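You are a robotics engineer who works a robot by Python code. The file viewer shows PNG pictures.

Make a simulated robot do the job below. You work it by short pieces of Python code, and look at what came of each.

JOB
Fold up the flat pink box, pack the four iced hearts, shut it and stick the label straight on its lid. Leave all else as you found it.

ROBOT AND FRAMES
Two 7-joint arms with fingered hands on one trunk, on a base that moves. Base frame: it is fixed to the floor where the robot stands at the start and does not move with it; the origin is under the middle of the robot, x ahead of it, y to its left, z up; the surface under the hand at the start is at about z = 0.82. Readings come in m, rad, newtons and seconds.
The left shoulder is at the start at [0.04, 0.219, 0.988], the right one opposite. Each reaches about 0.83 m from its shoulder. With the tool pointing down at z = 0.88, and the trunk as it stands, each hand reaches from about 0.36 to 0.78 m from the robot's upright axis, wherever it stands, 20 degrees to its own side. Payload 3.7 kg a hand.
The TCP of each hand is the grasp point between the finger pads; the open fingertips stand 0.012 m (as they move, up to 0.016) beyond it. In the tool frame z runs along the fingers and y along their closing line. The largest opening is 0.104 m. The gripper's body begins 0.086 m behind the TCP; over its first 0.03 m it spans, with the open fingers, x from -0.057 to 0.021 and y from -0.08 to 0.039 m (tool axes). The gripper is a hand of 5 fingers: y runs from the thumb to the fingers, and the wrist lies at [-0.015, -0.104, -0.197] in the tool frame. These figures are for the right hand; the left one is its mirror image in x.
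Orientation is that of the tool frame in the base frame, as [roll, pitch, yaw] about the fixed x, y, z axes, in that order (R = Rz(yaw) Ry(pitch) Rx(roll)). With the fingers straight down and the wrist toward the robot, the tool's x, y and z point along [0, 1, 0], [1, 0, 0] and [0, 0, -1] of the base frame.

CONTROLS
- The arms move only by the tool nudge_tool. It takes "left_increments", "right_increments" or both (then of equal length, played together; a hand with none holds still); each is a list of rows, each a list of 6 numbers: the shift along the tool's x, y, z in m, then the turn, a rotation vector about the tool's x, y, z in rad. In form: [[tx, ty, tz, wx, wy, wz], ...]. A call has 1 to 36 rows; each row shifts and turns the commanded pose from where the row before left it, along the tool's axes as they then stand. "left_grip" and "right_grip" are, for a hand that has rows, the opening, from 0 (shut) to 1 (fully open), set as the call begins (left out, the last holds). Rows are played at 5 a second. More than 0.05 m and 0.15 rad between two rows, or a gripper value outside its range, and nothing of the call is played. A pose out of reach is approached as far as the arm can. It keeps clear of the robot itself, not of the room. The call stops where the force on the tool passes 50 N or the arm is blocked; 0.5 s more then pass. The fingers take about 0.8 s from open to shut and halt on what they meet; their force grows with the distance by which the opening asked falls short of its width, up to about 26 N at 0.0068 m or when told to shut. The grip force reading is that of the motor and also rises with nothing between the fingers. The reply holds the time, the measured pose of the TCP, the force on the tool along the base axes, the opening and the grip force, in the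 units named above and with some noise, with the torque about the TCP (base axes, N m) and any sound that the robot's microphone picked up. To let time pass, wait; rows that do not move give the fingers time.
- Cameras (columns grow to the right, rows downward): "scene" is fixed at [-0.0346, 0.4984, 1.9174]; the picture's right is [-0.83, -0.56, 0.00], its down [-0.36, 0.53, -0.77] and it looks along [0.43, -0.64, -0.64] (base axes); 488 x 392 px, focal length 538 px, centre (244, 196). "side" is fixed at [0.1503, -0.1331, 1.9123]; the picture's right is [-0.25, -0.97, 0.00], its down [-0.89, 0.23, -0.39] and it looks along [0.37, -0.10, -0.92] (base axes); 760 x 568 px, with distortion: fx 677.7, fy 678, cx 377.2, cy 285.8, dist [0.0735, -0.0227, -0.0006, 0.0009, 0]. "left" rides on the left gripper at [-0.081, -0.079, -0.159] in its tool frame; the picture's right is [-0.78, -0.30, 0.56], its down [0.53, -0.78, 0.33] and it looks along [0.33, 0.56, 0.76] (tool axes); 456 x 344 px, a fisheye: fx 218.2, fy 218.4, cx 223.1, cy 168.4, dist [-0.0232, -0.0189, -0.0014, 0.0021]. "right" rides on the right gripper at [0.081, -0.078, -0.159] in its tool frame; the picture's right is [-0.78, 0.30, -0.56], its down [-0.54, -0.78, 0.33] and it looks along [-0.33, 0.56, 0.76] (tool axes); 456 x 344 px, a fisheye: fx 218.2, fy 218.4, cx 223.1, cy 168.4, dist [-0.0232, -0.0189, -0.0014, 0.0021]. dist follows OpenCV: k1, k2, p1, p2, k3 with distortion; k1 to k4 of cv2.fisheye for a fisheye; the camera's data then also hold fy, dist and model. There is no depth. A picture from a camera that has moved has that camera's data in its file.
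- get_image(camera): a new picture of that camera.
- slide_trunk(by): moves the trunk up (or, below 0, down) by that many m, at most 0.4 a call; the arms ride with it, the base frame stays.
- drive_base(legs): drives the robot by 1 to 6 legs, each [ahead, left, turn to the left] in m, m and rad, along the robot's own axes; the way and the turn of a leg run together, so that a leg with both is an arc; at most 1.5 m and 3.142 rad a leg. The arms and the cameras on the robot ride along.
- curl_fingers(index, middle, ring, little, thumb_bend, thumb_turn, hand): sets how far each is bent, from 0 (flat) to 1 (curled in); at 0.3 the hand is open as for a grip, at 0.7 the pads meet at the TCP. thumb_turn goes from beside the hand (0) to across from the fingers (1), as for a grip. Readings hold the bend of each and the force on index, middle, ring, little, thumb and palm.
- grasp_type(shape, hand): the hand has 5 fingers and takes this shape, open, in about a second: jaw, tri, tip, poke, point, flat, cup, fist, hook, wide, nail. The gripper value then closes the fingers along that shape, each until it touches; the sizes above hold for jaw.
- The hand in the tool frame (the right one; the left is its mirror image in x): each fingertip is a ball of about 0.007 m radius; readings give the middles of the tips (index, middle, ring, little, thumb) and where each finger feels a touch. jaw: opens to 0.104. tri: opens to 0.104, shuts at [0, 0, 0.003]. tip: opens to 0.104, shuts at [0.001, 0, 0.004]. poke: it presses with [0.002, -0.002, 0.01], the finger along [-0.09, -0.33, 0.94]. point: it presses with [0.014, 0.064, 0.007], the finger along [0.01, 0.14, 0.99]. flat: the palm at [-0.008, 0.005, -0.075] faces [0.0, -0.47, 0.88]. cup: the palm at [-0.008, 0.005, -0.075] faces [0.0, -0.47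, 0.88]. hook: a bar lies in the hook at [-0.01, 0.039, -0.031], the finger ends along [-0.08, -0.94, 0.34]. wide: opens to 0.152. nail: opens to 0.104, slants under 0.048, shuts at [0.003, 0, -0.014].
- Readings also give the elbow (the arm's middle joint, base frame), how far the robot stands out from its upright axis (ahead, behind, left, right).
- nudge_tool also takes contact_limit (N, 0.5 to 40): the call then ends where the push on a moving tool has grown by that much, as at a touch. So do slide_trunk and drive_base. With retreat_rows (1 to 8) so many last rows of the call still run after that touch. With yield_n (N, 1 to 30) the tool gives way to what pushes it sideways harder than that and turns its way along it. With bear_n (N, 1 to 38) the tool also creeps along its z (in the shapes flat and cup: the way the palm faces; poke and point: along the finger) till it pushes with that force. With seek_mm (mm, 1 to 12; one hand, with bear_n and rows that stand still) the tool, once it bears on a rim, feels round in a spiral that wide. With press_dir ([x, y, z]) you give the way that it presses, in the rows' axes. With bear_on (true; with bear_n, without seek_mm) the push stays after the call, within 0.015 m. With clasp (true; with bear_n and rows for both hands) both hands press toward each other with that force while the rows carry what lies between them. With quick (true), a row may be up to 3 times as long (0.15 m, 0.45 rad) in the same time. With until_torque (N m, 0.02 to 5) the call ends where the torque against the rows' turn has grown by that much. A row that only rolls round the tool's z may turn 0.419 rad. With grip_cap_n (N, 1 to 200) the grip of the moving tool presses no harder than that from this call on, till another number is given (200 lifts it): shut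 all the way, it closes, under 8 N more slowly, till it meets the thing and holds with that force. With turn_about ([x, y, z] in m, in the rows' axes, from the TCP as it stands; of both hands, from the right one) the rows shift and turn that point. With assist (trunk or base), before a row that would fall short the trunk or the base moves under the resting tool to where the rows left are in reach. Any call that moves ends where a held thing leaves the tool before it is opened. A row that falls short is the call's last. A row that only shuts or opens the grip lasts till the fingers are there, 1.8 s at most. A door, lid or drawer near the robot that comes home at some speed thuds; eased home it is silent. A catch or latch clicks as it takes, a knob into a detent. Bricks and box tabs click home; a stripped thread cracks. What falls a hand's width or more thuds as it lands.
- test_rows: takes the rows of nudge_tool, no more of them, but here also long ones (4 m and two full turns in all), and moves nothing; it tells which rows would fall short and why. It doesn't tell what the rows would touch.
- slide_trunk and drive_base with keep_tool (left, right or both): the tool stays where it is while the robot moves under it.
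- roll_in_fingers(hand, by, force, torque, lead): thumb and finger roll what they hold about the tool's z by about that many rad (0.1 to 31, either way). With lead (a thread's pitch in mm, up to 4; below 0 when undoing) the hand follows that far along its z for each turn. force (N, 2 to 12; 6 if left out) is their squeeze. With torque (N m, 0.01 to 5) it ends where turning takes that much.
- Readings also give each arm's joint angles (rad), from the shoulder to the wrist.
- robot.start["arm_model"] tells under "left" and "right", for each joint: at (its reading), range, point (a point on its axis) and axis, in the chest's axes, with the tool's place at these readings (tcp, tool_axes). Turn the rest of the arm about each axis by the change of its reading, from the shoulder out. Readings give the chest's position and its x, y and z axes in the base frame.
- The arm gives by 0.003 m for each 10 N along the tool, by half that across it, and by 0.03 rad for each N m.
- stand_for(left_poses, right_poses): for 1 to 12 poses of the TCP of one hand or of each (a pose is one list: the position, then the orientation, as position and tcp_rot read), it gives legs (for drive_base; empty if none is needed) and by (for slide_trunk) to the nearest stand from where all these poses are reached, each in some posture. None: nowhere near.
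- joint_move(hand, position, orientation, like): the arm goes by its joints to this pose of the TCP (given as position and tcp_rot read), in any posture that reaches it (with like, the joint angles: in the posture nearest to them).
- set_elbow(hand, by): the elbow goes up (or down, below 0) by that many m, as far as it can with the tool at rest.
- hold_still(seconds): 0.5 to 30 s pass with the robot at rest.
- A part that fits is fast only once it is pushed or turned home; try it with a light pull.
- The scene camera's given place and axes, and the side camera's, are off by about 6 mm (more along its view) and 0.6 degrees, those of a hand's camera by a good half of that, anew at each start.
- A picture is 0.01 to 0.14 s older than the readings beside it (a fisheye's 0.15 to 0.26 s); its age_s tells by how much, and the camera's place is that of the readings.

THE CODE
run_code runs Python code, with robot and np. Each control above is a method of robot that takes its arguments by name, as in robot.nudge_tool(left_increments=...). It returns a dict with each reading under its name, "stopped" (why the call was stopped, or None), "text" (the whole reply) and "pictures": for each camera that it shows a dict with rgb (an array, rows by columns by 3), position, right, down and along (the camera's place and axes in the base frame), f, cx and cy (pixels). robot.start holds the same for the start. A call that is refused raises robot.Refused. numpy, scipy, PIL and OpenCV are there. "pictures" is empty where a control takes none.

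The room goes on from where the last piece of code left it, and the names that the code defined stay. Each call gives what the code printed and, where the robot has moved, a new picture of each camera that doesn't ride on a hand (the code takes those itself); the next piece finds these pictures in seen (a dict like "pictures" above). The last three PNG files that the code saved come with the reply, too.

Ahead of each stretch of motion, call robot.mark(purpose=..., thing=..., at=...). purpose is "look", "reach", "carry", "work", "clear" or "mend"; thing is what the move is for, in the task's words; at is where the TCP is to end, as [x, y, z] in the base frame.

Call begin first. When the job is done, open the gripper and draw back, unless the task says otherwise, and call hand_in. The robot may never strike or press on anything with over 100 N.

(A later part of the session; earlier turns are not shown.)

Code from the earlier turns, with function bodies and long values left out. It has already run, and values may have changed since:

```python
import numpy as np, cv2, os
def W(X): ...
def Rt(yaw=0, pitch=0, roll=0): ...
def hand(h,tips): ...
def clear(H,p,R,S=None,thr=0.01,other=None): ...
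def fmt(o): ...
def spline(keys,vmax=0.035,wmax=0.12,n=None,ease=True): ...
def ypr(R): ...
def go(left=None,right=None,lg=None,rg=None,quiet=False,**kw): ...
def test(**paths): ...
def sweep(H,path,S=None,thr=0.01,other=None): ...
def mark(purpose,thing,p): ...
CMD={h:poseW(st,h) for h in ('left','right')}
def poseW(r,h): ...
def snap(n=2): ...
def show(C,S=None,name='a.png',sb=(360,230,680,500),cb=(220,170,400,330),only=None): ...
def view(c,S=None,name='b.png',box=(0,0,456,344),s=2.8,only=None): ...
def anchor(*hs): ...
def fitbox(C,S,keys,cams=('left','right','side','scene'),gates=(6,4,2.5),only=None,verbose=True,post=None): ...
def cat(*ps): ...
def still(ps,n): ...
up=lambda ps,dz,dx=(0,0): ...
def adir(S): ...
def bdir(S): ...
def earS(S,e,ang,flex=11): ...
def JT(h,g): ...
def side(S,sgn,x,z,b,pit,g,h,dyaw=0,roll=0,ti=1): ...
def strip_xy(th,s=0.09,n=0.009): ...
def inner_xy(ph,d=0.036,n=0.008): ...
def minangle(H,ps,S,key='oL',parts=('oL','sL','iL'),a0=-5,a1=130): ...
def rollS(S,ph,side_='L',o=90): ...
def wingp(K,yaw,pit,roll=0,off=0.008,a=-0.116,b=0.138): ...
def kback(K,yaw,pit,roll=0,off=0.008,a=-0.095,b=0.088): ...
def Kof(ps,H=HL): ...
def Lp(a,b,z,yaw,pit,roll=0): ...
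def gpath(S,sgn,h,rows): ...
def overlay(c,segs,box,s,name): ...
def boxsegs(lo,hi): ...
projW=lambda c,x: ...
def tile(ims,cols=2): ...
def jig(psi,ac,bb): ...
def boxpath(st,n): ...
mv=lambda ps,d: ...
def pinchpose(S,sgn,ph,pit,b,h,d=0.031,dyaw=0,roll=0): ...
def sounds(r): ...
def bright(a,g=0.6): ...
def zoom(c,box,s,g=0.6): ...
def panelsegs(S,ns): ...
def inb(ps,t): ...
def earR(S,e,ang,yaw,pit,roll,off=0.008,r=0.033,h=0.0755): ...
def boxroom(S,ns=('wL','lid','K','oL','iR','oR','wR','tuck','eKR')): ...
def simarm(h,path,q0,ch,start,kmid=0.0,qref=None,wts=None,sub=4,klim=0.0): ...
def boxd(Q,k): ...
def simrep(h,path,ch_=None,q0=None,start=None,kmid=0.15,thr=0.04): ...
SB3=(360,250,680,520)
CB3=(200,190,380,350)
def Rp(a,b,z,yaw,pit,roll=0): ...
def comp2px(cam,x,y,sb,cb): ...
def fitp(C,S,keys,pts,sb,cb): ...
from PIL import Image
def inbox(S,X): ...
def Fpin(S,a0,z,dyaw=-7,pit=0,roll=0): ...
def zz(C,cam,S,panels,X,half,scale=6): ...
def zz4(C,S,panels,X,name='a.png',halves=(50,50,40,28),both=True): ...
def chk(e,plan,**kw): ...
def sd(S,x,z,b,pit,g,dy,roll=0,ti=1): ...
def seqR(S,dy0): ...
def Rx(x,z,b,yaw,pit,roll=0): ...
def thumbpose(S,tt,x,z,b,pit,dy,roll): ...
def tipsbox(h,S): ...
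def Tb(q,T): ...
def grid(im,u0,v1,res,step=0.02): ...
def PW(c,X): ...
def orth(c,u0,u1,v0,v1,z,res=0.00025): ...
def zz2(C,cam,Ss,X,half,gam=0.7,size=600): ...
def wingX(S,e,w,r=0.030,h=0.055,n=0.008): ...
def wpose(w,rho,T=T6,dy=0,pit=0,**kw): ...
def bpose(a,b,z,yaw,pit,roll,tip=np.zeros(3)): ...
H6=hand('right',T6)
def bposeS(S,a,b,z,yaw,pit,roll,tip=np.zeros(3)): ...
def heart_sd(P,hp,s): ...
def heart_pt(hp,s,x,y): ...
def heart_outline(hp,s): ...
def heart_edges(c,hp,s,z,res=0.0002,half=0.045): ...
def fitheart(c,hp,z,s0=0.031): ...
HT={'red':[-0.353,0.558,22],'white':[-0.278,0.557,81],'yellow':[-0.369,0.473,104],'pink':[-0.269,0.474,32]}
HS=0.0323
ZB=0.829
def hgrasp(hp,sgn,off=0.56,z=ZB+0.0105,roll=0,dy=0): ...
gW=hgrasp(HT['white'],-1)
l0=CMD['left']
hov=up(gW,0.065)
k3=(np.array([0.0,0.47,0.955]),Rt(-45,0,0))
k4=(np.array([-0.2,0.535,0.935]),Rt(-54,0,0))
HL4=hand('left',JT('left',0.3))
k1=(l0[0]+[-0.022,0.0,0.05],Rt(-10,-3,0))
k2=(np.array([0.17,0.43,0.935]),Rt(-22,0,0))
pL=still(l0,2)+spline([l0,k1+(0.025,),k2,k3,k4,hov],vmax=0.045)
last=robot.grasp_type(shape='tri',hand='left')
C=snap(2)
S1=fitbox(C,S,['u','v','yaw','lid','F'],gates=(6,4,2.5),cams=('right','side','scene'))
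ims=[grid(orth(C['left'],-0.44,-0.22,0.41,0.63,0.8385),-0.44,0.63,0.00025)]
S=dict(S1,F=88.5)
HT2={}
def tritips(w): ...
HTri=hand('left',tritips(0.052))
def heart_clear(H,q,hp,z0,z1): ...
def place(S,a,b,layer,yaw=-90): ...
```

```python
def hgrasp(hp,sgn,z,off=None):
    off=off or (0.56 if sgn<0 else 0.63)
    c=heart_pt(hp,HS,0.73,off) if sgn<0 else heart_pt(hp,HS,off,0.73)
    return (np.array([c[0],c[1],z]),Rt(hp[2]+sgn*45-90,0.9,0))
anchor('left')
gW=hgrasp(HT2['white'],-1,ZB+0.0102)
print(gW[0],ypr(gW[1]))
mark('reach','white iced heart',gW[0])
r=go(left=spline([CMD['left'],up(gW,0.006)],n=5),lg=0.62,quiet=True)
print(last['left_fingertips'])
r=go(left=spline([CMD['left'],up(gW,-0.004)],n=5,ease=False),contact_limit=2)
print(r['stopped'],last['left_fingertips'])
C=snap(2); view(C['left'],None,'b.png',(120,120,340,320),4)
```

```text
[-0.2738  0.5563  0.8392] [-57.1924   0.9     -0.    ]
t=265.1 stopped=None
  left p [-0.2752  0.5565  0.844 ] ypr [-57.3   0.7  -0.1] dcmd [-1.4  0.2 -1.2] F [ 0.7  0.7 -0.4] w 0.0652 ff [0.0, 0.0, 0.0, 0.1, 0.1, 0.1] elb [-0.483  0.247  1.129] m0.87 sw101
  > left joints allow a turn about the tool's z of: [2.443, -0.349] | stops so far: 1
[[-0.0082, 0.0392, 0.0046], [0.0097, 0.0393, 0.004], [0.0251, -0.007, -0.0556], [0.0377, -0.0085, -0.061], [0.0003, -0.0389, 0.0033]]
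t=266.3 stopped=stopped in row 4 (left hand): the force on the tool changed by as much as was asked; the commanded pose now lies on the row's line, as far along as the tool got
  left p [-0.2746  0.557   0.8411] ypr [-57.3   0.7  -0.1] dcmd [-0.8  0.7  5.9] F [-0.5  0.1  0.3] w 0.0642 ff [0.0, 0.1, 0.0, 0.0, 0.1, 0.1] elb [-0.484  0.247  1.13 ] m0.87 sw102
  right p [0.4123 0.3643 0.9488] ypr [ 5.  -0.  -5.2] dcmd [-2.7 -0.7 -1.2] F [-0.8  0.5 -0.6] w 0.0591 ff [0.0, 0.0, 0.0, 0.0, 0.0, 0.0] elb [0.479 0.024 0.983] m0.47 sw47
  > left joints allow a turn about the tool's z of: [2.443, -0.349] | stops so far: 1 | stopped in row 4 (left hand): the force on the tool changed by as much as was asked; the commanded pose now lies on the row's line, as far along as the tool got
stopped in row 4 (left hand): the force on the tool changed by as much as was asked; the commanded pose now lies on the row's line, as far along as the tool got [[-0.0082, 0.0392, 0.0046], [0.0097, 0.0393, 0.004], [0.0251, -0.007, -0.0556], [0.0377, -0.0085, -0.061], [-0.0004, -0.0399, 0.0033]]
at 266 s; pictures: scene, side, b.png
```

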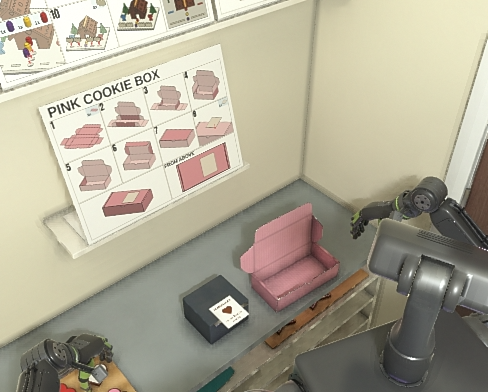

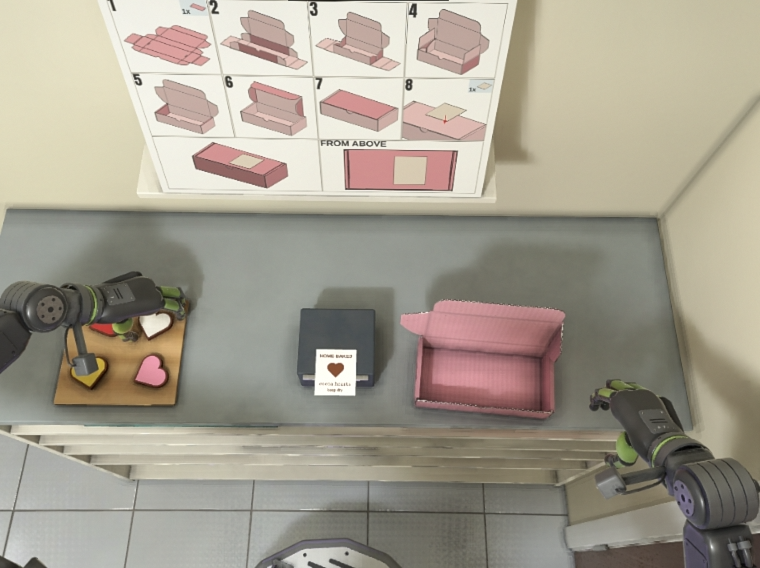

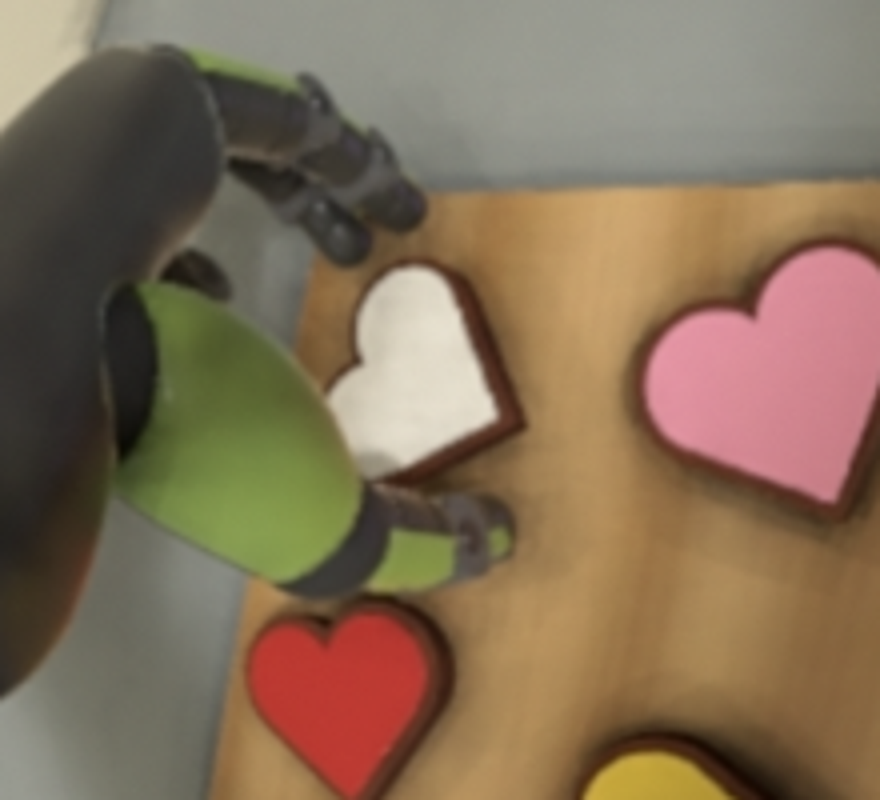

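```python
anchor('left'); p,R=CMD['left']
for k in('pink','white'):
  for z in(0.836,0.8385,0.841):
    x,m=fitheart(C['left'],HT2[k],z); print(k,z,x.round(4),m.round(2))
x,m=fitheart(C['left'],HT2['white'],0.8385)
T=p+np.array(last['left_fingertips'])@R.T; print(T[[0,1,4]].round(4)); print((heart_sd(T[[0,1,4],:2],x[:3],HS)-0.007).round(4))
```

```text
pink 0.836 [-0.2706  0.476  30.1663  0.0293] 0.25
pink 0.8385 [-0.271   0.4755 30.1597  0.0288] 0.24
pink 0.841 [-0.2714  0.475  30.1348  0.0283] 0.25
white 0.836 [-0.278   0.5591 76.829   0.0289] 0.42
white 0.8385 [-0.2783  0.5573 76.7441  0.0284] 0.42
white 0.841 [-0.2785  0.5554 76.7229  0.028 ] 0.39
[[-0.2371  0.5713  0.837 ]
 [-0.2467  0.5864  0.8376]
 [-0.3079  0.5351  0.8373]]
[0.0085 0.0106 0.0087]
at 266 s; pictures: none, as the robot has not moved
```

```python
q=(np.array([gW[0][0]-0.001,gW[0][1]-0.0002,0.834]),gW[1])
mark('reach','white iced heart',q[0])
r=go(left=spline([CMD['left'],q],n=7,ease=False),contact_limit=3.5)
print(last['left_fingertips'])
```

```text
t=267.7 stopped=stopped in row 4 (left hand): the force on the tool changed by as much as was asked; the commanded pose now lies on the row's line, as far along as the tool got
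  left p [-0.2745  0.5555  0.8404] ypr [-57.3   0.7  -0.1] dcmd [ 0.3 -0.6  6.4] F [ 0.1 -0.4  1.5] w 0.0665 ff [0.0, 0.0, 0.0, 0.0, 1.3, 0.1] elb [-0.484  0.247  1.13 ] m0.87 sw102
  right p [0.4124 0.3641 0.9488] ypr [ 5.  -0.  -5.2] dcmd [-2.6 -0.9 -1.2] F [-0.9 -1.2 -0.1] w 0.0591 ff [0.1, 0.0, 0.0, 0.1, 0.1, 0.1] elb [0.479 0.024 0.983] m0.47 sw47
  > left_touch: [-, -, -, -, [-0.0036, -0.0448, 0.0122]] | left joints allow a turn about the tool's z of: [2.443, -0.349] | stops so far: 1 | stopped in row 4 (left hand): the force on the tool changed by as much as was asked; the commanded pose now lies on the row's line, as far along as the tool got
[[-0.0082, 0.0392, 0.0046], [0.0097, 0.0393, 0.004], [0.0251, -0.007, -0.0556], [0.0377, -0.0085, -0.061], [-0.0004, -0.0399, 0.0033]]
at 268 s; pictures: scene, side
```

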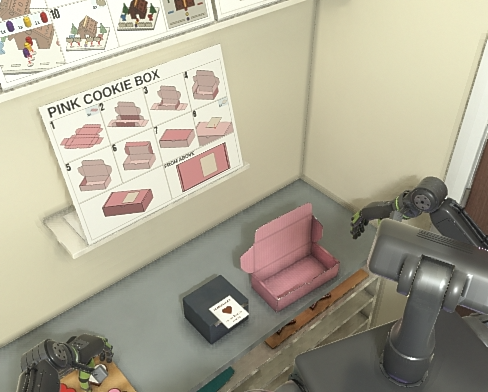

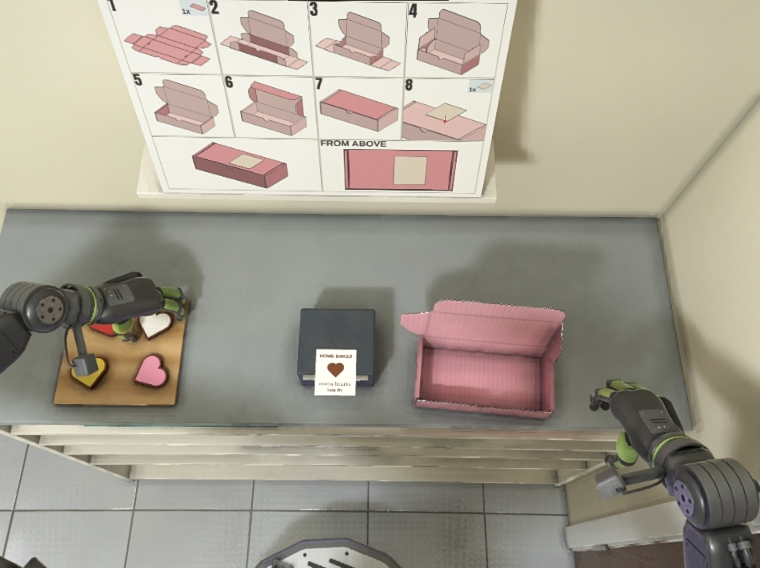

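```python
anchor('left'); ZG=0.8398
def hgrasp(hp,sgn,z=ZG,off=None):
    off=off or (0.56 if sgn<0 else 0.63)
    c=heart_pt(hp,HS,0.73,off) if sgn<0 else heart_pt(hp,HS,off,0.73)
    return (np.array([c[0],c[1],z]),Rt(hp[2]+sgn*45-90,-0.5,0))
gW=(np.array([-0.2745,0.5558,ZG]),Rt(-57.3,-0.5,0))
mark('reach','white iced heart',gW[0])
r=go(left=spline([CMD['left'],gW],n=2)+still(gW,4),lg=0.0,grip_cap_n=6)
print(last['left_fingertips'],last['left_grasp_force'])
C=snap(2); view(C['left'],None,'b.png',(120,120,340,320),4)
```

```text
t=269.5 stopped=None
  left p [-0.2747  0.5556  0.8401] ypr [-57.1   0.1   0.3] dcmd [-0.2 -0.2  0.3] F [0.6 1.3 2. ] w 0.0447 ff [4.4, 1.1, 0.0, 0.0, 3.2, 0.0] elb [-0.484  0.254  1.129] m0.88 sw101
  right p [0.4125 0.364  0.9488] ypr [ 5.  -0.  -5.2] dcmd [-2.5 -1.  -1.2] F [-0.2 -0.9 -0.5] w 0.0591 ff [0.1, 0.0, 0.1, 0.0, 0.0, 0.0] elb [0.479 0.024 0.983] m0.47 sw47
  > left_touch: [[-0.0095, 0.0234, 0.0092], [0.0072, 0.0212, 0.0031], -, -, [0.0002, -0.0284, 0.0041]] | left joints allow a turn about the tool's z of: [2.443, -3.316] | stops so far: 1
[[-0.0087, 0.0261, 0.0034], [0.0091, 0.0275, 0.0028], [0.0251, -0.007, -0.0556], [0.0366, -0.0079, -0.0625], [0.0005, -0.0353, 0.0034]] 6.5
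at 269 s; pictures: scene, side, b.png
```

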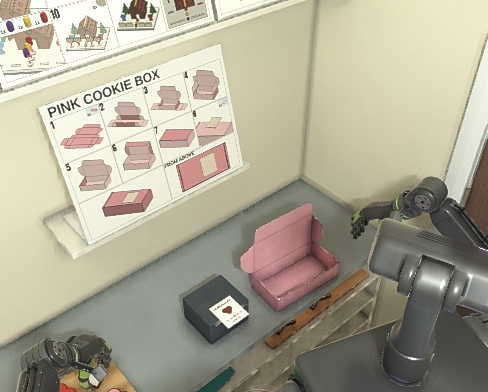

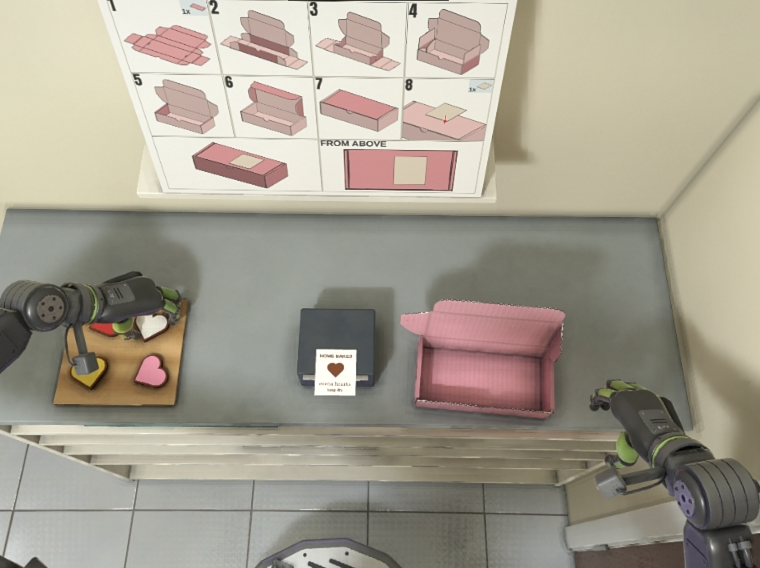

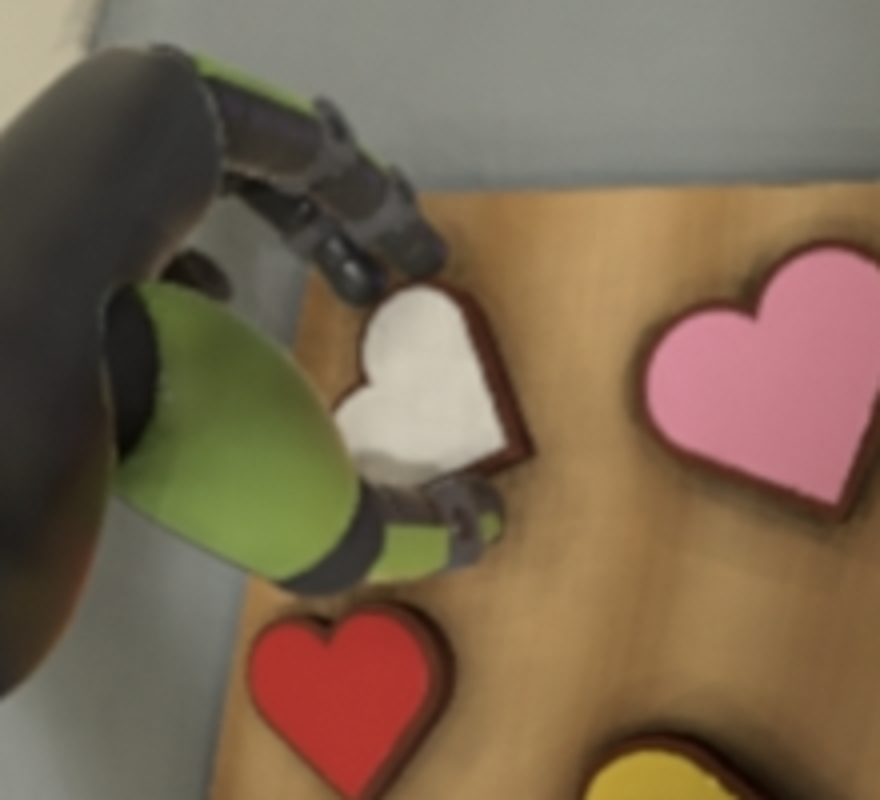

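```python
mark('carry','white iced heart',place(S,-0.04,-0.014,0)[0])
q=up(gW,0.022)
r=go(left=spline([CMD['left'],q],n=4),lg=0.0,grip_cap_n=7)
print(last['left_fingertips'],last['left_grasp_force'])
C=snap(2); view(C['left'],None,'b.png',(120,120,340,320),4)
p,R=poseW(last,'left')
for dz in(-0.002,-0.004):
    x,m=fitheart(C['left'],[p[0]-0.008,p[1]-0.001,77],p[2]+dz); print(x.round(4),m, (R.T@(np.r_[x[:2],p[2]+dz]-p)).round(4))
```

```text
t=270.8 stopped=None
  left p [-0.2771  0.5555  0.8606] ypr [-57.1  -0.1   0.2] dcmd [-2.6 -0.3 -1.2] F [-0.2 -0.3 -1.1] w 0.0425 ff [3.7, 2.9, 0.0, 0.0, 6.4, 0.0] elb [-0.486  0.245  1.134] m0.87 sw99
  right p [0.4122 0.364  0.949 ] ypr [ 5.  -0.  -5.2] dcmd [-2.8 -1.  -1. ] F [0.4 0.  0. ] w 0.0591 ff [0.1, 0.0, 0.0, 0.0, 0.0, 0.0] elb [0.479 0.024 0.983] m0.47 sw47
  > left_touch: [[-0.006, 0.0208, 0.004], [0.0066, 0.0213, 0.0043], -, -, [0.0, -0.0278, 0.0039]] | left joints allow a turn about the tool's z of: [2.443, -3.316] | stops so far: 1
[[-0.0098, 0.0253, 0.0036], [0.0089, 0.0256, 0.0043], [0.0252, -0.0062, -0.065], [0.0373, -0.0063, -0.0704], [-0.0003, -0.0332, 0.0031]] 7.1
[-0.2813  0.5531 78.3116  0.0261] 0.37669791432534855 [ 0.0003 -0.0048  0.002 ]
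[-0.2811  0.5545 78.3679  0.0265] 0.3655339929503586 [ 0.0013 -0.0039  0.004 ]
at 271 s; pictures: scene, side, b.png
```

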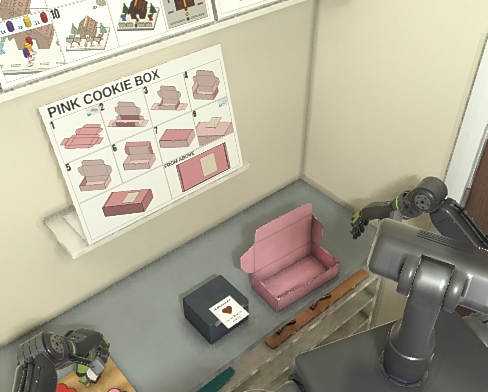

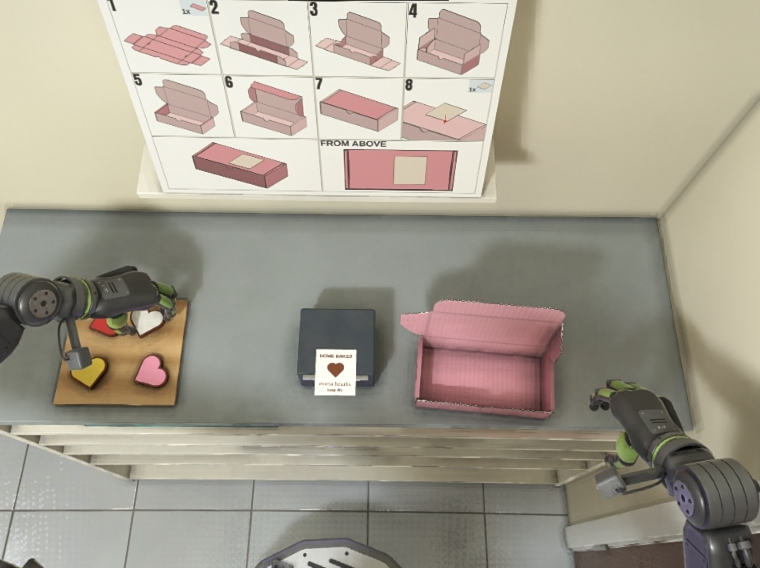

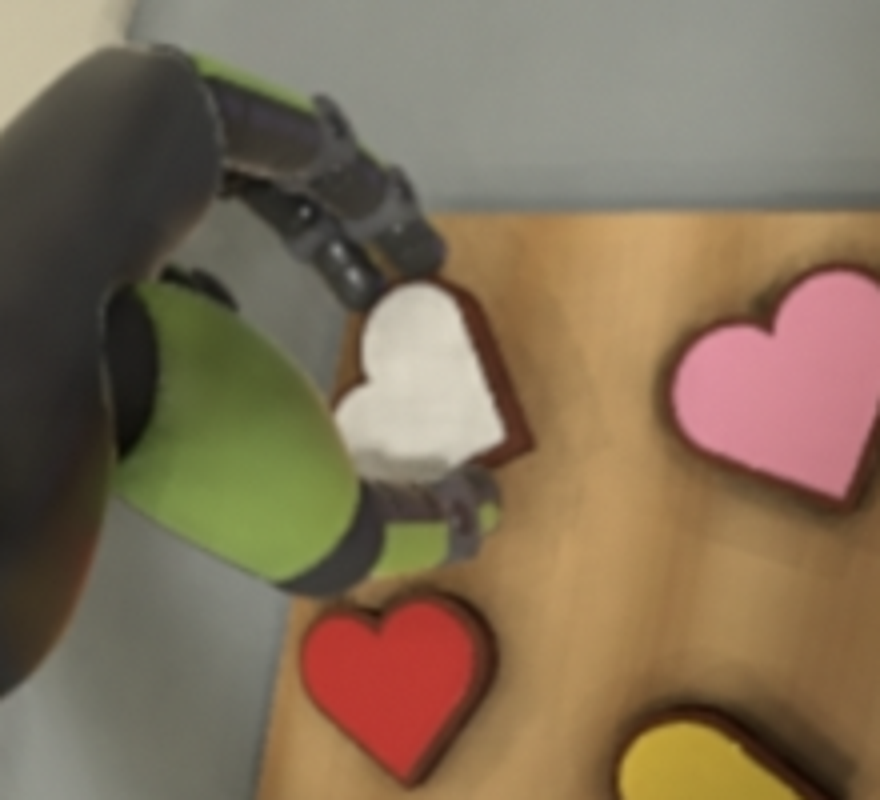

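```python
def place(S,a,b,h,yaw=-86): return bposeS(S,a,b,0.0009+0.0124+h,yaw,-0.2,0)
def topath(c0,pl):
    y0=ypr(c0[1])[0]; y1=ypr(pl[1])[0]; Y=lambda t: Rt(y0+(y1-y0)*t,-0.2,0)
    k1=(np.array([c0[0][0]+0.06,0.8*c0[0][1]+0.2*0.45,0.905]),Y(0.15))
    k2=(np.array([-0.04,0.465,0.935]),Y(0.62))
    k3=(np.array([0.12,0.448,0.928]),Y(0.92))
    k4=(np.array([pl[0][0]-0.012,pl[0][1]-0.002,0.900]),Y(1))
    return [k1,k2,k3,k4]
HTh=hand('left',np.array(last['left_fingertips']))
pl=place(S,-0.037,-0.014,0)
anchor('left'); ks=topath(CMD['left'],pl)
pL=spline([CMD['left']]+ks+[up(pl,0.04)+(0.02,),up(pl,0.006)+(0.012,)],vmax=0.042)
print(len(pL)); sweep(HTh,pL,S,0.02,(H6,)+tuple(CMD['right'])); o=simrep('left',pL); test(left=pL)
```

```text
18
clear(18 rows): K/little:18@17 K/little1:18@17 base/index:8@17 base/middle:7@17 base/thumb:9@17 counter/index:10@17 counter/middle:9@17 counter/thumb:10@17 eFL/thumb:17@17 eFL/thumb1:16@17 iL/thumb:12@17 iL/thumb1:10@17 lid/little:17@17 lid/little1:10@17 lid/palm:10@17 oL/thumb:16@17 oL/thumb1:14@17 sL/thumb:12@17 sL/thumb1:10@17 tuck/little1:16@13 tuck/palm:15@13
left margin 0.47@5 links:  | end elbow [-0.13   0.351  0.953] q [ 0.87  0.08 -0.81  1.35  0.93 -1.32 -0.4 ]
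test: every row is in reach
left fingertips at the last pose, as now bent (base frame): [[0.375, -0.358, 0.836], [0.392, -0.363, 0.836], [0.415, -0.337, 0.905], [0.427, -0.34, 0.91], [0.398, -0.303, 0.837]]
at 271 s; pictures: scene, side
```

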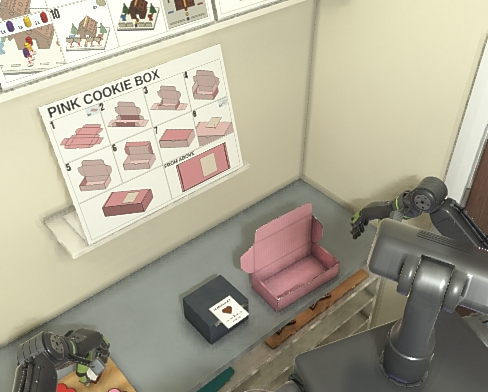

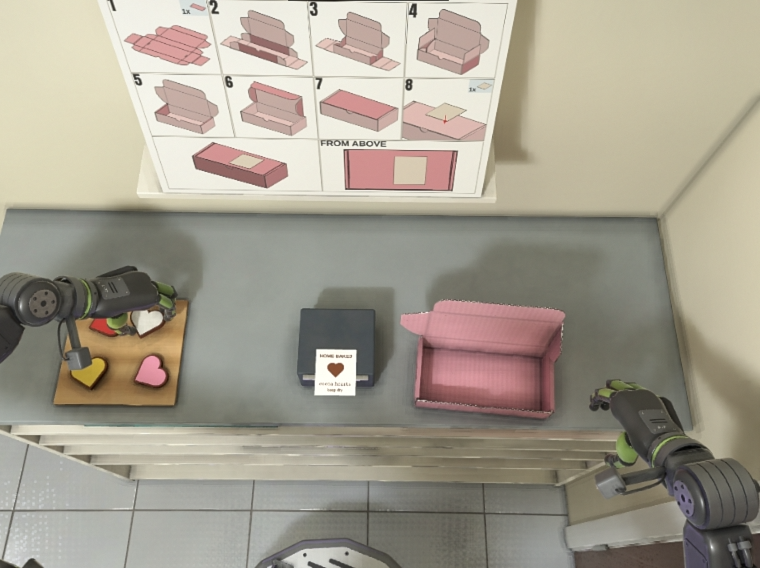

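```python
mark('carry','white iced heart',pl[0])
r=go(left=pL,quiet=True)
if r['stopped'] is None:
    r=go(left=spline([CMD['left'],up(pl,-0.005)],n=6,ease=False),contact_limit=3)
p,R=poseW(last,'left'); print(inbox(S,p).round(4))
C=snap(2)
S1=fitbox(C,S,['u','v','yaw'],gates=(4,2.5),cams=('right','side','scene'))
show(C,S1,'a.png',SB3,CB3)
```

```text
t=275.5 stopped=None
  left p [0.2276 0.4591 0.8387] ypr [-90.5  -0.2  -0.2] dcmd [ 1.6  0.8 -1.2] F [-0.1  0.2 -0.2] w 0.0424 ff [3.5, 3.2, 0.1, 0.0, 6.3, 0.0] elb [-0.169  0.409  1.058] m0.68 sw79
  > left_touch: [[-0.0061, 0.0212, 0.0036], [0.0068, 0.0208, 0.0043], -, -, [0.0001, -0.0279, 0.0039]] | left joints allow a turn about the tool's z of: [1.047, -2.443] | stops so far: 1
t=277.2 stopped=stopped in row 6 (left hand): the force on the tool changed by as much as was asked; the commanded pose now lies on the row's line, as far along as the tool got
  left p [0.2286 0.4605 0.8342] ypr [-90.5  -0.2  -0.1] dcmd [2.6 2.2 5.3] F [ 0.3 -0.6  1.1] w 0.0424 ff [4.4, 3.2, 0.0, 0.1, 6.9, 0.0] elb [-0.167  0.408  1.055] m0.67 sw79
  right p [0.4137 0.3633 0.9486] ypr [ 5.  -0.  -5.3] dcmd [-1.3 -1.7 -1.4] F [0.8 0.4 1. ] w 0.0591 ff [0.0, 0.0, 0.0, 0.0, 0.1, 0.0] elb [0.476 0.019 0.983] m0.47 sw47
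  > left_touch: [[-0.0075, 0.0212, 0.0048], [0.0078, 0.0202, 0.0044], -, -, [0.0005, -0.0286, 0.0033]] | left joints allow a turn about the tool's z of: [1.047, -2.443] | stops so far: 1 | stopped in row 6 (left hand): the force on the tool changed by as much as was asked; the commanded pose now lies on the row's line, as far along as the tool got
[-0.0346 -0.0116  0.0136]
{'u': 0.2647, 'v': 0.4694, 'yaw': -4.4, 'F': 88.5, 'K': 90.6, 'lid': -4.4, 'eKL': 90.0, 'eKR': 90.0, 'eFL': 90.0, 'oL': 90.0, 'sL': 90.0, 'iL': 90.0, 'eFR': 90.0, 'z': 0.8206, 'tilt': 0.0, 'bank': 0.0, 'wR': 92.0, 'oR': 90.0, 'wL': 0.0, 'sR': 90.0, 'iR': 90.0} med 0.24 {'right': (257, 303), 'side': (346, 2989), 'scene': (215, 1338)}
at 277 s; pictures: scene, side, a.png
```

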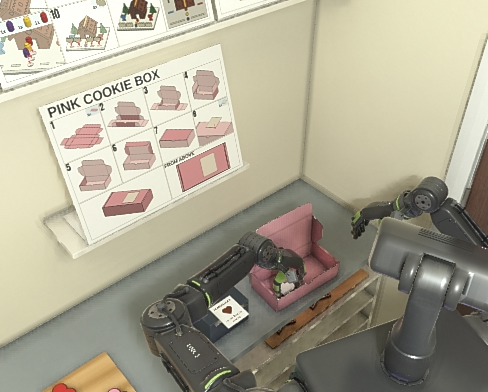

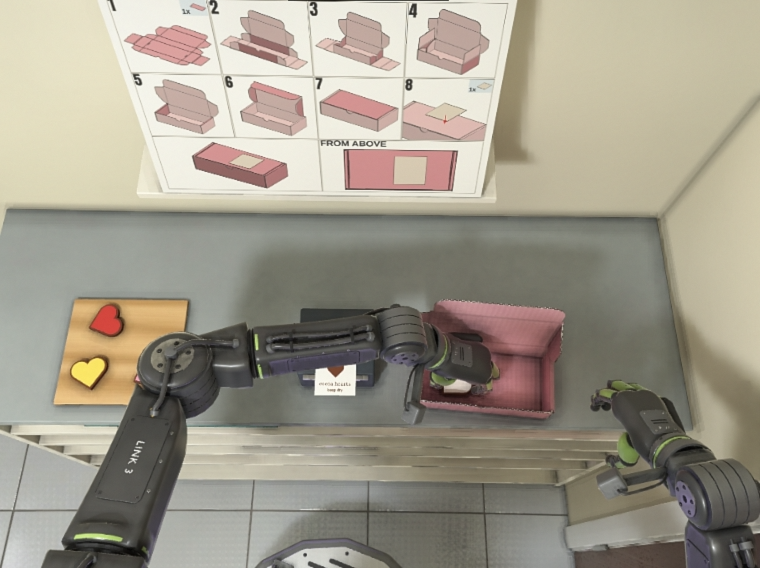

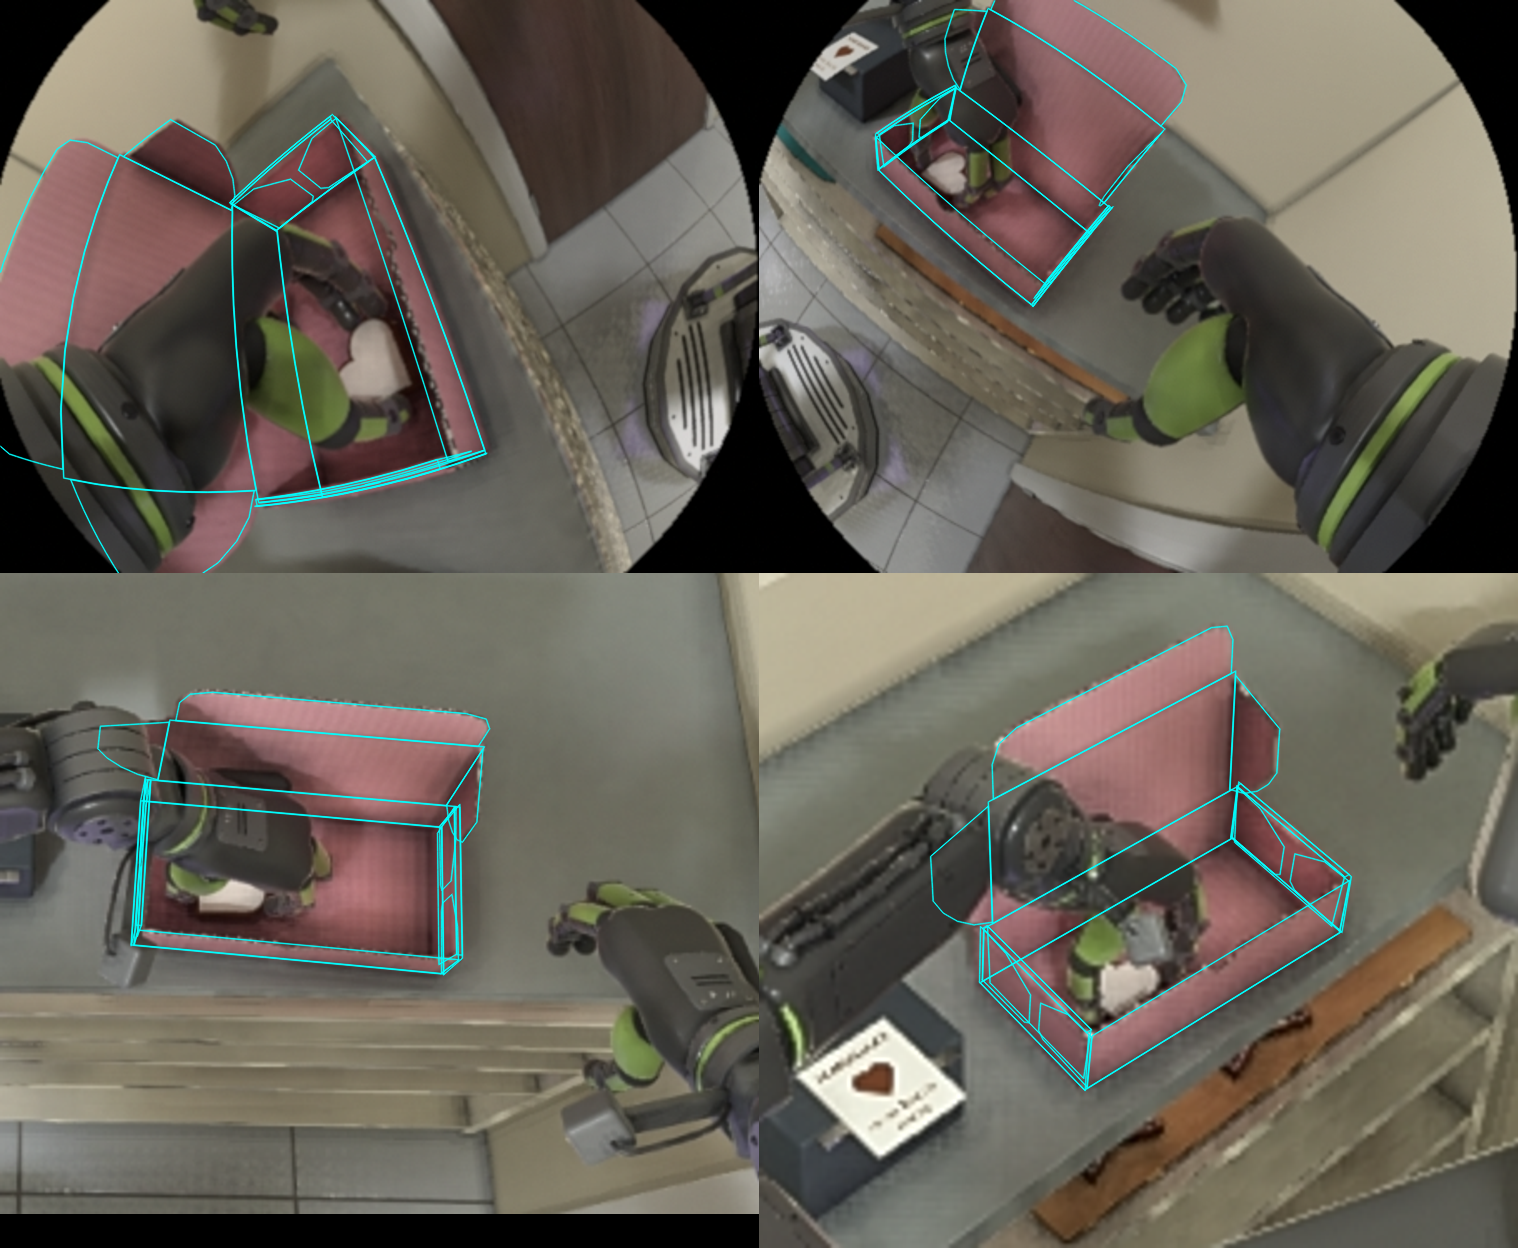

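```python
SL=fitbox(C,S,['u','v','yaw','F'],gates=(8,5,3),cams=('left',))
p,R=poseW(last,'left'); print(inbox(SL,p).round(4))
for c,S_ in(('left',SL),('scene',S1),('side',S1)):
    x,m=fitheart(C[c],[p[0]-0.005,p[1]+0.003,44],0.8312); print(c,x.round(4),m.round(2),inbox(S_,np.r_[x[:2],0.83]).round(4))
view(C['left'],SL,'b.png',(0,40,340,330),3)
```

```text
{'u': 0.2625, 'v': 0.4666, 'yaw': -4.6, 'F': 86.7, 'K': 90.6, 'lid': -4.4, 'eKL': 90.0, 'eKR': 90.0, 'eFL': 90.0, 'oL': 90.0, 'sL': 90.0, 'iL': 90.0, 'eFR': 90.0, 'z': 0.8206, 'tilt': 0.0, 'bank': 0.0, 'wR': 92.0, 'oR': 90.0, 'wL': 0.0, 'sR': 90.0, 'iR': 90.0} med 0.26 {'left': (574, 774)}
[-0.0333 -0.0088  0.0136]
left [ 0.2208  0.4643 37.0846  0.0237] 1.33 [-0.0413 -0.0056  0.0094]
scene [ 0.2226  0.4631 37.8648  0.0303] 6.83 [-0.0415 -0.0096  0.0094]
side [ 0.223   0.4706 40.4645  0.0292] 1.29 [-0.0416 -0.002   0.0094]
at 277 s; pictures: b.png
```

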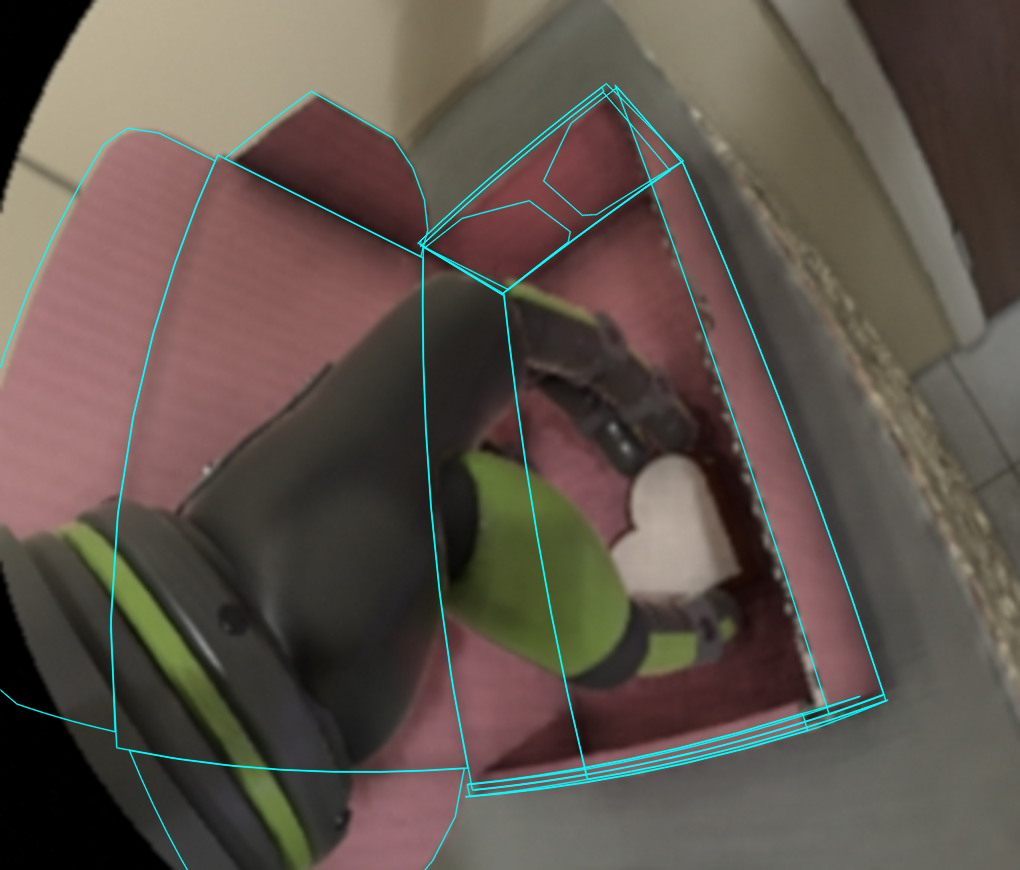

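```python
anchor('left'); c0=CMD['left']
q=mv(c0,-0.0045*adir(S)-0.002*bdir(S)+[0,0,0.0002])
mark('carry','white iced heart',q[0])
r=go(left=spline([c0,q],n=2),quiet=True)
PW1=poseW(last,'left')
gP=hgrasp(HT2['pink'],1); hov=up(gP,0.05)
def frompath(c0,hov):
    y0=ypr(c0[1])[0]; y1=ypr(hov[1])[0]; Y=lambda t: Rt(y0+(y1-y0)*t,-0.4,0)
    k0=(c0[0]+[-0.001,0,0.02],Y(0))
    k1=(np.array([c0[0][0]-0.012,c0[0][1]-0.004,0.897]),Y(0))
    k2=(np.array([0.12,0.448,0.928]),Y(0.1))
    k3=(np.array([-0.04,0.455,0.935]),Y(0.42))
    k4=(np.array([hov[0][0]+0.07,0.75*hov[0][1]+0.25*0.455,0.915]),Y(0.85))
    return [k0+(0.015,),k1+(0.025,),k2,k3,k4,hov]
qr=mv(q,-0.0015*adir(S))
pL=[q,qr]+spline([qr]+frompath(qr,hov),vmax=0.045)
HO=hand('left',tritips(0.056)); print(len(pL)); sweep(HO,pL,S,0.012,(H6,)+tuple(CMD['right'])); test(left=pL)
mark('reach','pink iced heart',gP[0])
r=go(left=pL,lg=0.056/0.104)
C=snap(2)
S1=fitbox(C,S,['u','v','yaw'],gates=(4,2.5),cams=('right','side','scene'))
x,m=fitheart(C['side'],[0.219,0.463,42],0.8312); HB={'white':x[:3]}; print(x.round(4),m,inbox(S1,np.r_[x[:2],0.83]).round(4))
x,m=fitheart(C['left'],HT2['pink'],0.8378); print(x.round(4),m)
show(C,S1,'a.png',SB3,CB3)
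```

```text
t=278.0 stopped=None
  left p [0.2241 0.459  0.8343] ypr [-90.5  -0.2  -0.2] dcmd [ 0.2  0.2 -0.1] F [-0.5  0.1  0.3] w 0.0424 ff [4.0, 3.5, 0.0, 0.1, 6.6, 0.0] elb [-0.171  0.408  1.052] m0.68 sw79
  > left_touch: [[-0.0081, 0.0213, 0.0047], [0.0078, 0.0204, 0.0036], -, -, [0.0, -0.0291, 0.0048]] | left joints allow a turn about the tool's z of: [1.047, -2.443] | stops so far: 1
19
clear(19 rows): base/index:2@0 base/middle:2@0 base/thumb:3@0 counter/index:4@0 counter/middle:4@0 counter/thumb:5@0 eFL/thumb:11@1 eFL/thumb1:10@1 iL/thumb:6@1 iL/thumb1:4@1 lid/little1:9@0 lid/palm:9@0 oL/thumb:9@1 oL/thumb1:7@1 sL/thumb:6@1 sL/thumb1:4@1
test: every row is in reach
left fingertips at the last pose, as now bent (base frame): [[0.545, 0.124, 0.886], [0.554, 0.139, 0.887], [0.537, 0.167, 0.955], [0.542, 0.178, 0.961], [0.498, 0.16, 0.887]]
t=283.4 stopped=None
  left p [-0.2692  0.4768  0.8892] ypr [-14.5  -0.6   0.1] dcmd [ 0.8 -0.5 -0.6] F [-0.1 -0.1  0. ] w 0.0559 ff [0.0, 0.0, 0.1, 0.0, 0.0, 0.0] elb [-0.511  0.175  1.163] m0.26 sw101
  right p [0.4118 0.3637 0.948 ] ypr [ 5.  -0.  -5.2] dcmd [-3.2 -1.3 -2. ] F [0.7 0.2 0.1] w 0.0591 ff [0.1, 0.0, 0.0, 0.0, 0.0, 0.0] elb [0.476 0.023 0.981] m0.47 sw47
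  > left joints allow a turn about the tool's z of: [3.665, -2.094] | stops so far: 1
{'u': 0.264, 'v': 0.4696, 'yaw': -4.6, 'F': 88.5, 'K': 90.6, 'lid': -4.4, 'eKL': 90.0, 'eKR': 90.0, 'eFL': 90.0, 'oL': 90.0, 'sL': 90.0, 'iL': 90.0, 'eFR': 90.0, 'z': 0.8206, 'tilt': 0.0, 'bank': 0.0, 'wR': 92.0, 'oR': 90.0, 'wL': 0.0, 'sR': 90.0, 'iR': 90.0} med 0.31 {'right': (372, 441), 'side': (501, 3093), 'scene': (270, 1414)}
[ 0.2165  0.4665 45.1395  0.0295] 0.23964710791278715 [-0.0471 -0.0069  0.0094]
[-0.2666  0.4741 31.0471  0.0302] 17.537164422634376
at 283 s; pictures: scene, side, a.png
```

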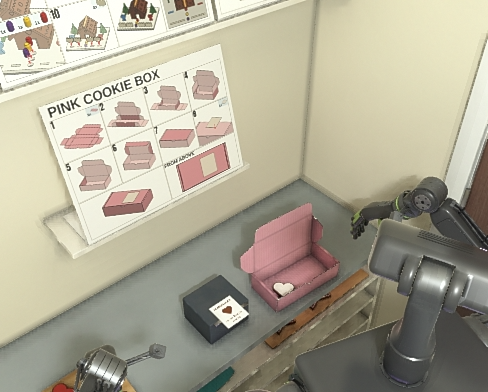

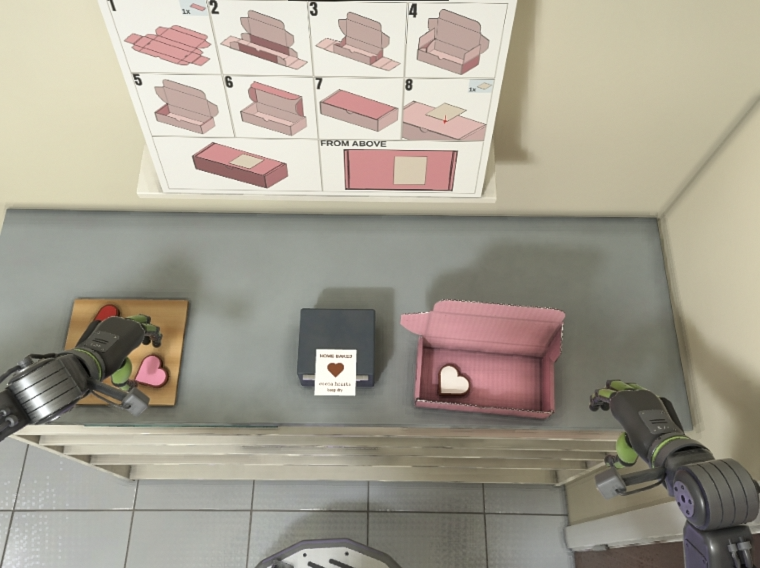

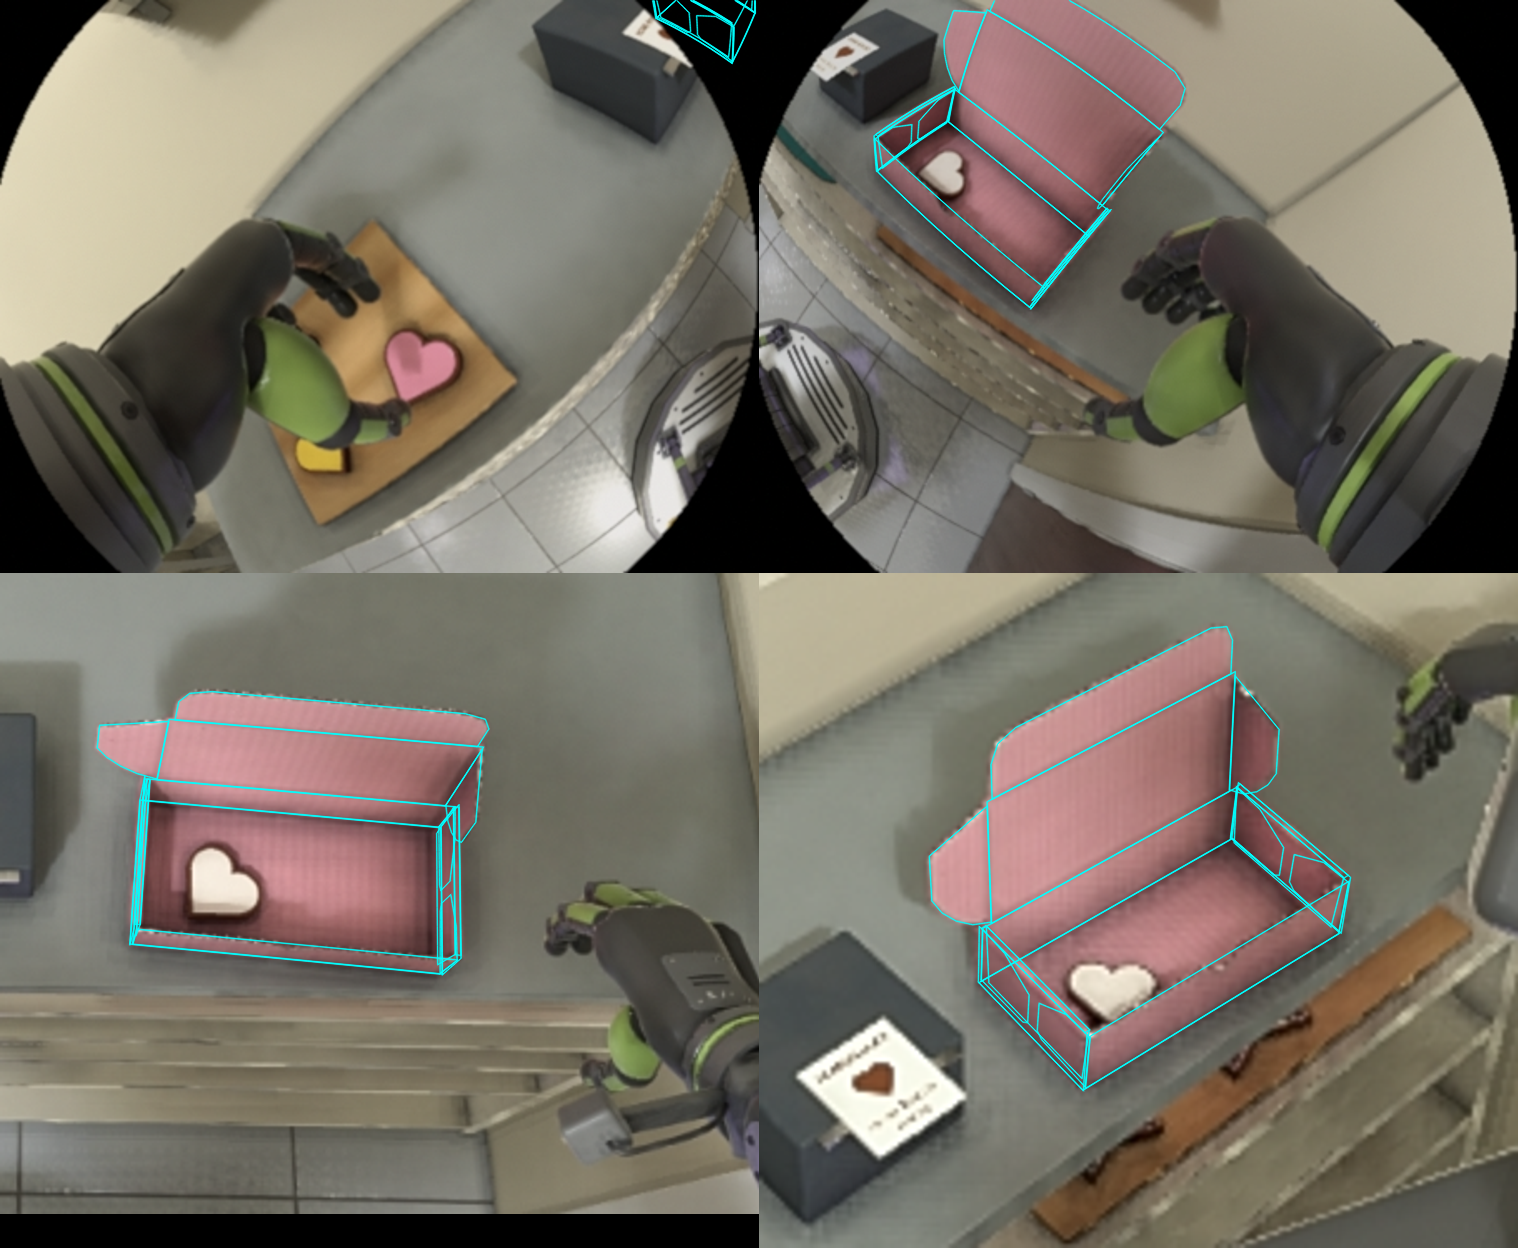

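```python
def heart_edges(c,hp,s,z,res=0.0002,half=0.045):
    im=orth(c,hp[0]-half,hp[0]+half,hp[1]-half,hp[1]+half,z,res).astype(float); n=im.shape[0]
    I=im.sum(2)+1; ch=im/I[...,None]; w=slice(n//2-40,n//2+40)
    col=np.median(ch[w,w].reshape(-1,3),0); I0=np.median(I[w,w])
    m=((np.linalg.norm(ch-col,axis=2)<0.05)&(I>0.58*I0)).astype(np.uint8); m=cv2.morphologyEx(m,cv2.MORPH_OPEN,np.ones((7,7),np.uint8))
    k,lab=cv2.connectedComponents(m); m=(lab==lab[n//2,n//2]).astype(np.uint8)
    cn=max(cv2.findContours(m,cv2.RETR_EXTERNAL,cv2.CHAIN_APPROX_NONE)[0],key=len)[:,0,:].astype(float)
    return np.stack([hp[0]-half+cn[:,0]*res,hp[1]+half-cn[:,1]*res],1)
def heartview(c,hp,z,name='b.png',half=0.05,res=0.0002,extra=()):
    im=orth(c,hp[0]-half,hp[0]+half,hp[1]-half,hp[1]+half,z,res).copy()
    for h_,col in((hp,(0,255,255)),)+tuple(extra):
        o_=heart_outline(h_,0.030); cv2.polylines(im,[np.round(np.stack([(o_[:,0]-hp[0]+half)/res,(hp[1]+half-o_[:,1])/res],1)).astype(np.int32)],True,col,1)
    if name: Image.fromarray(im).save(name)
    return im
x,m=fitheart(C['left'],HT2['pink'],0.8378); print(x.round(4),m)
heartview(C['left'],x[:3],0.8378,extra=((HT2['pink'],(255,255,0)),))
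S=dict(S1); print(W(np.array(last['left_position'])))
```

```text
[-0.2666  0.4738 30.7031  0.0301] 0.2200820263138295
[-0.2733  0.4748  0.8892]
at 283 s; pictures: b.png
```

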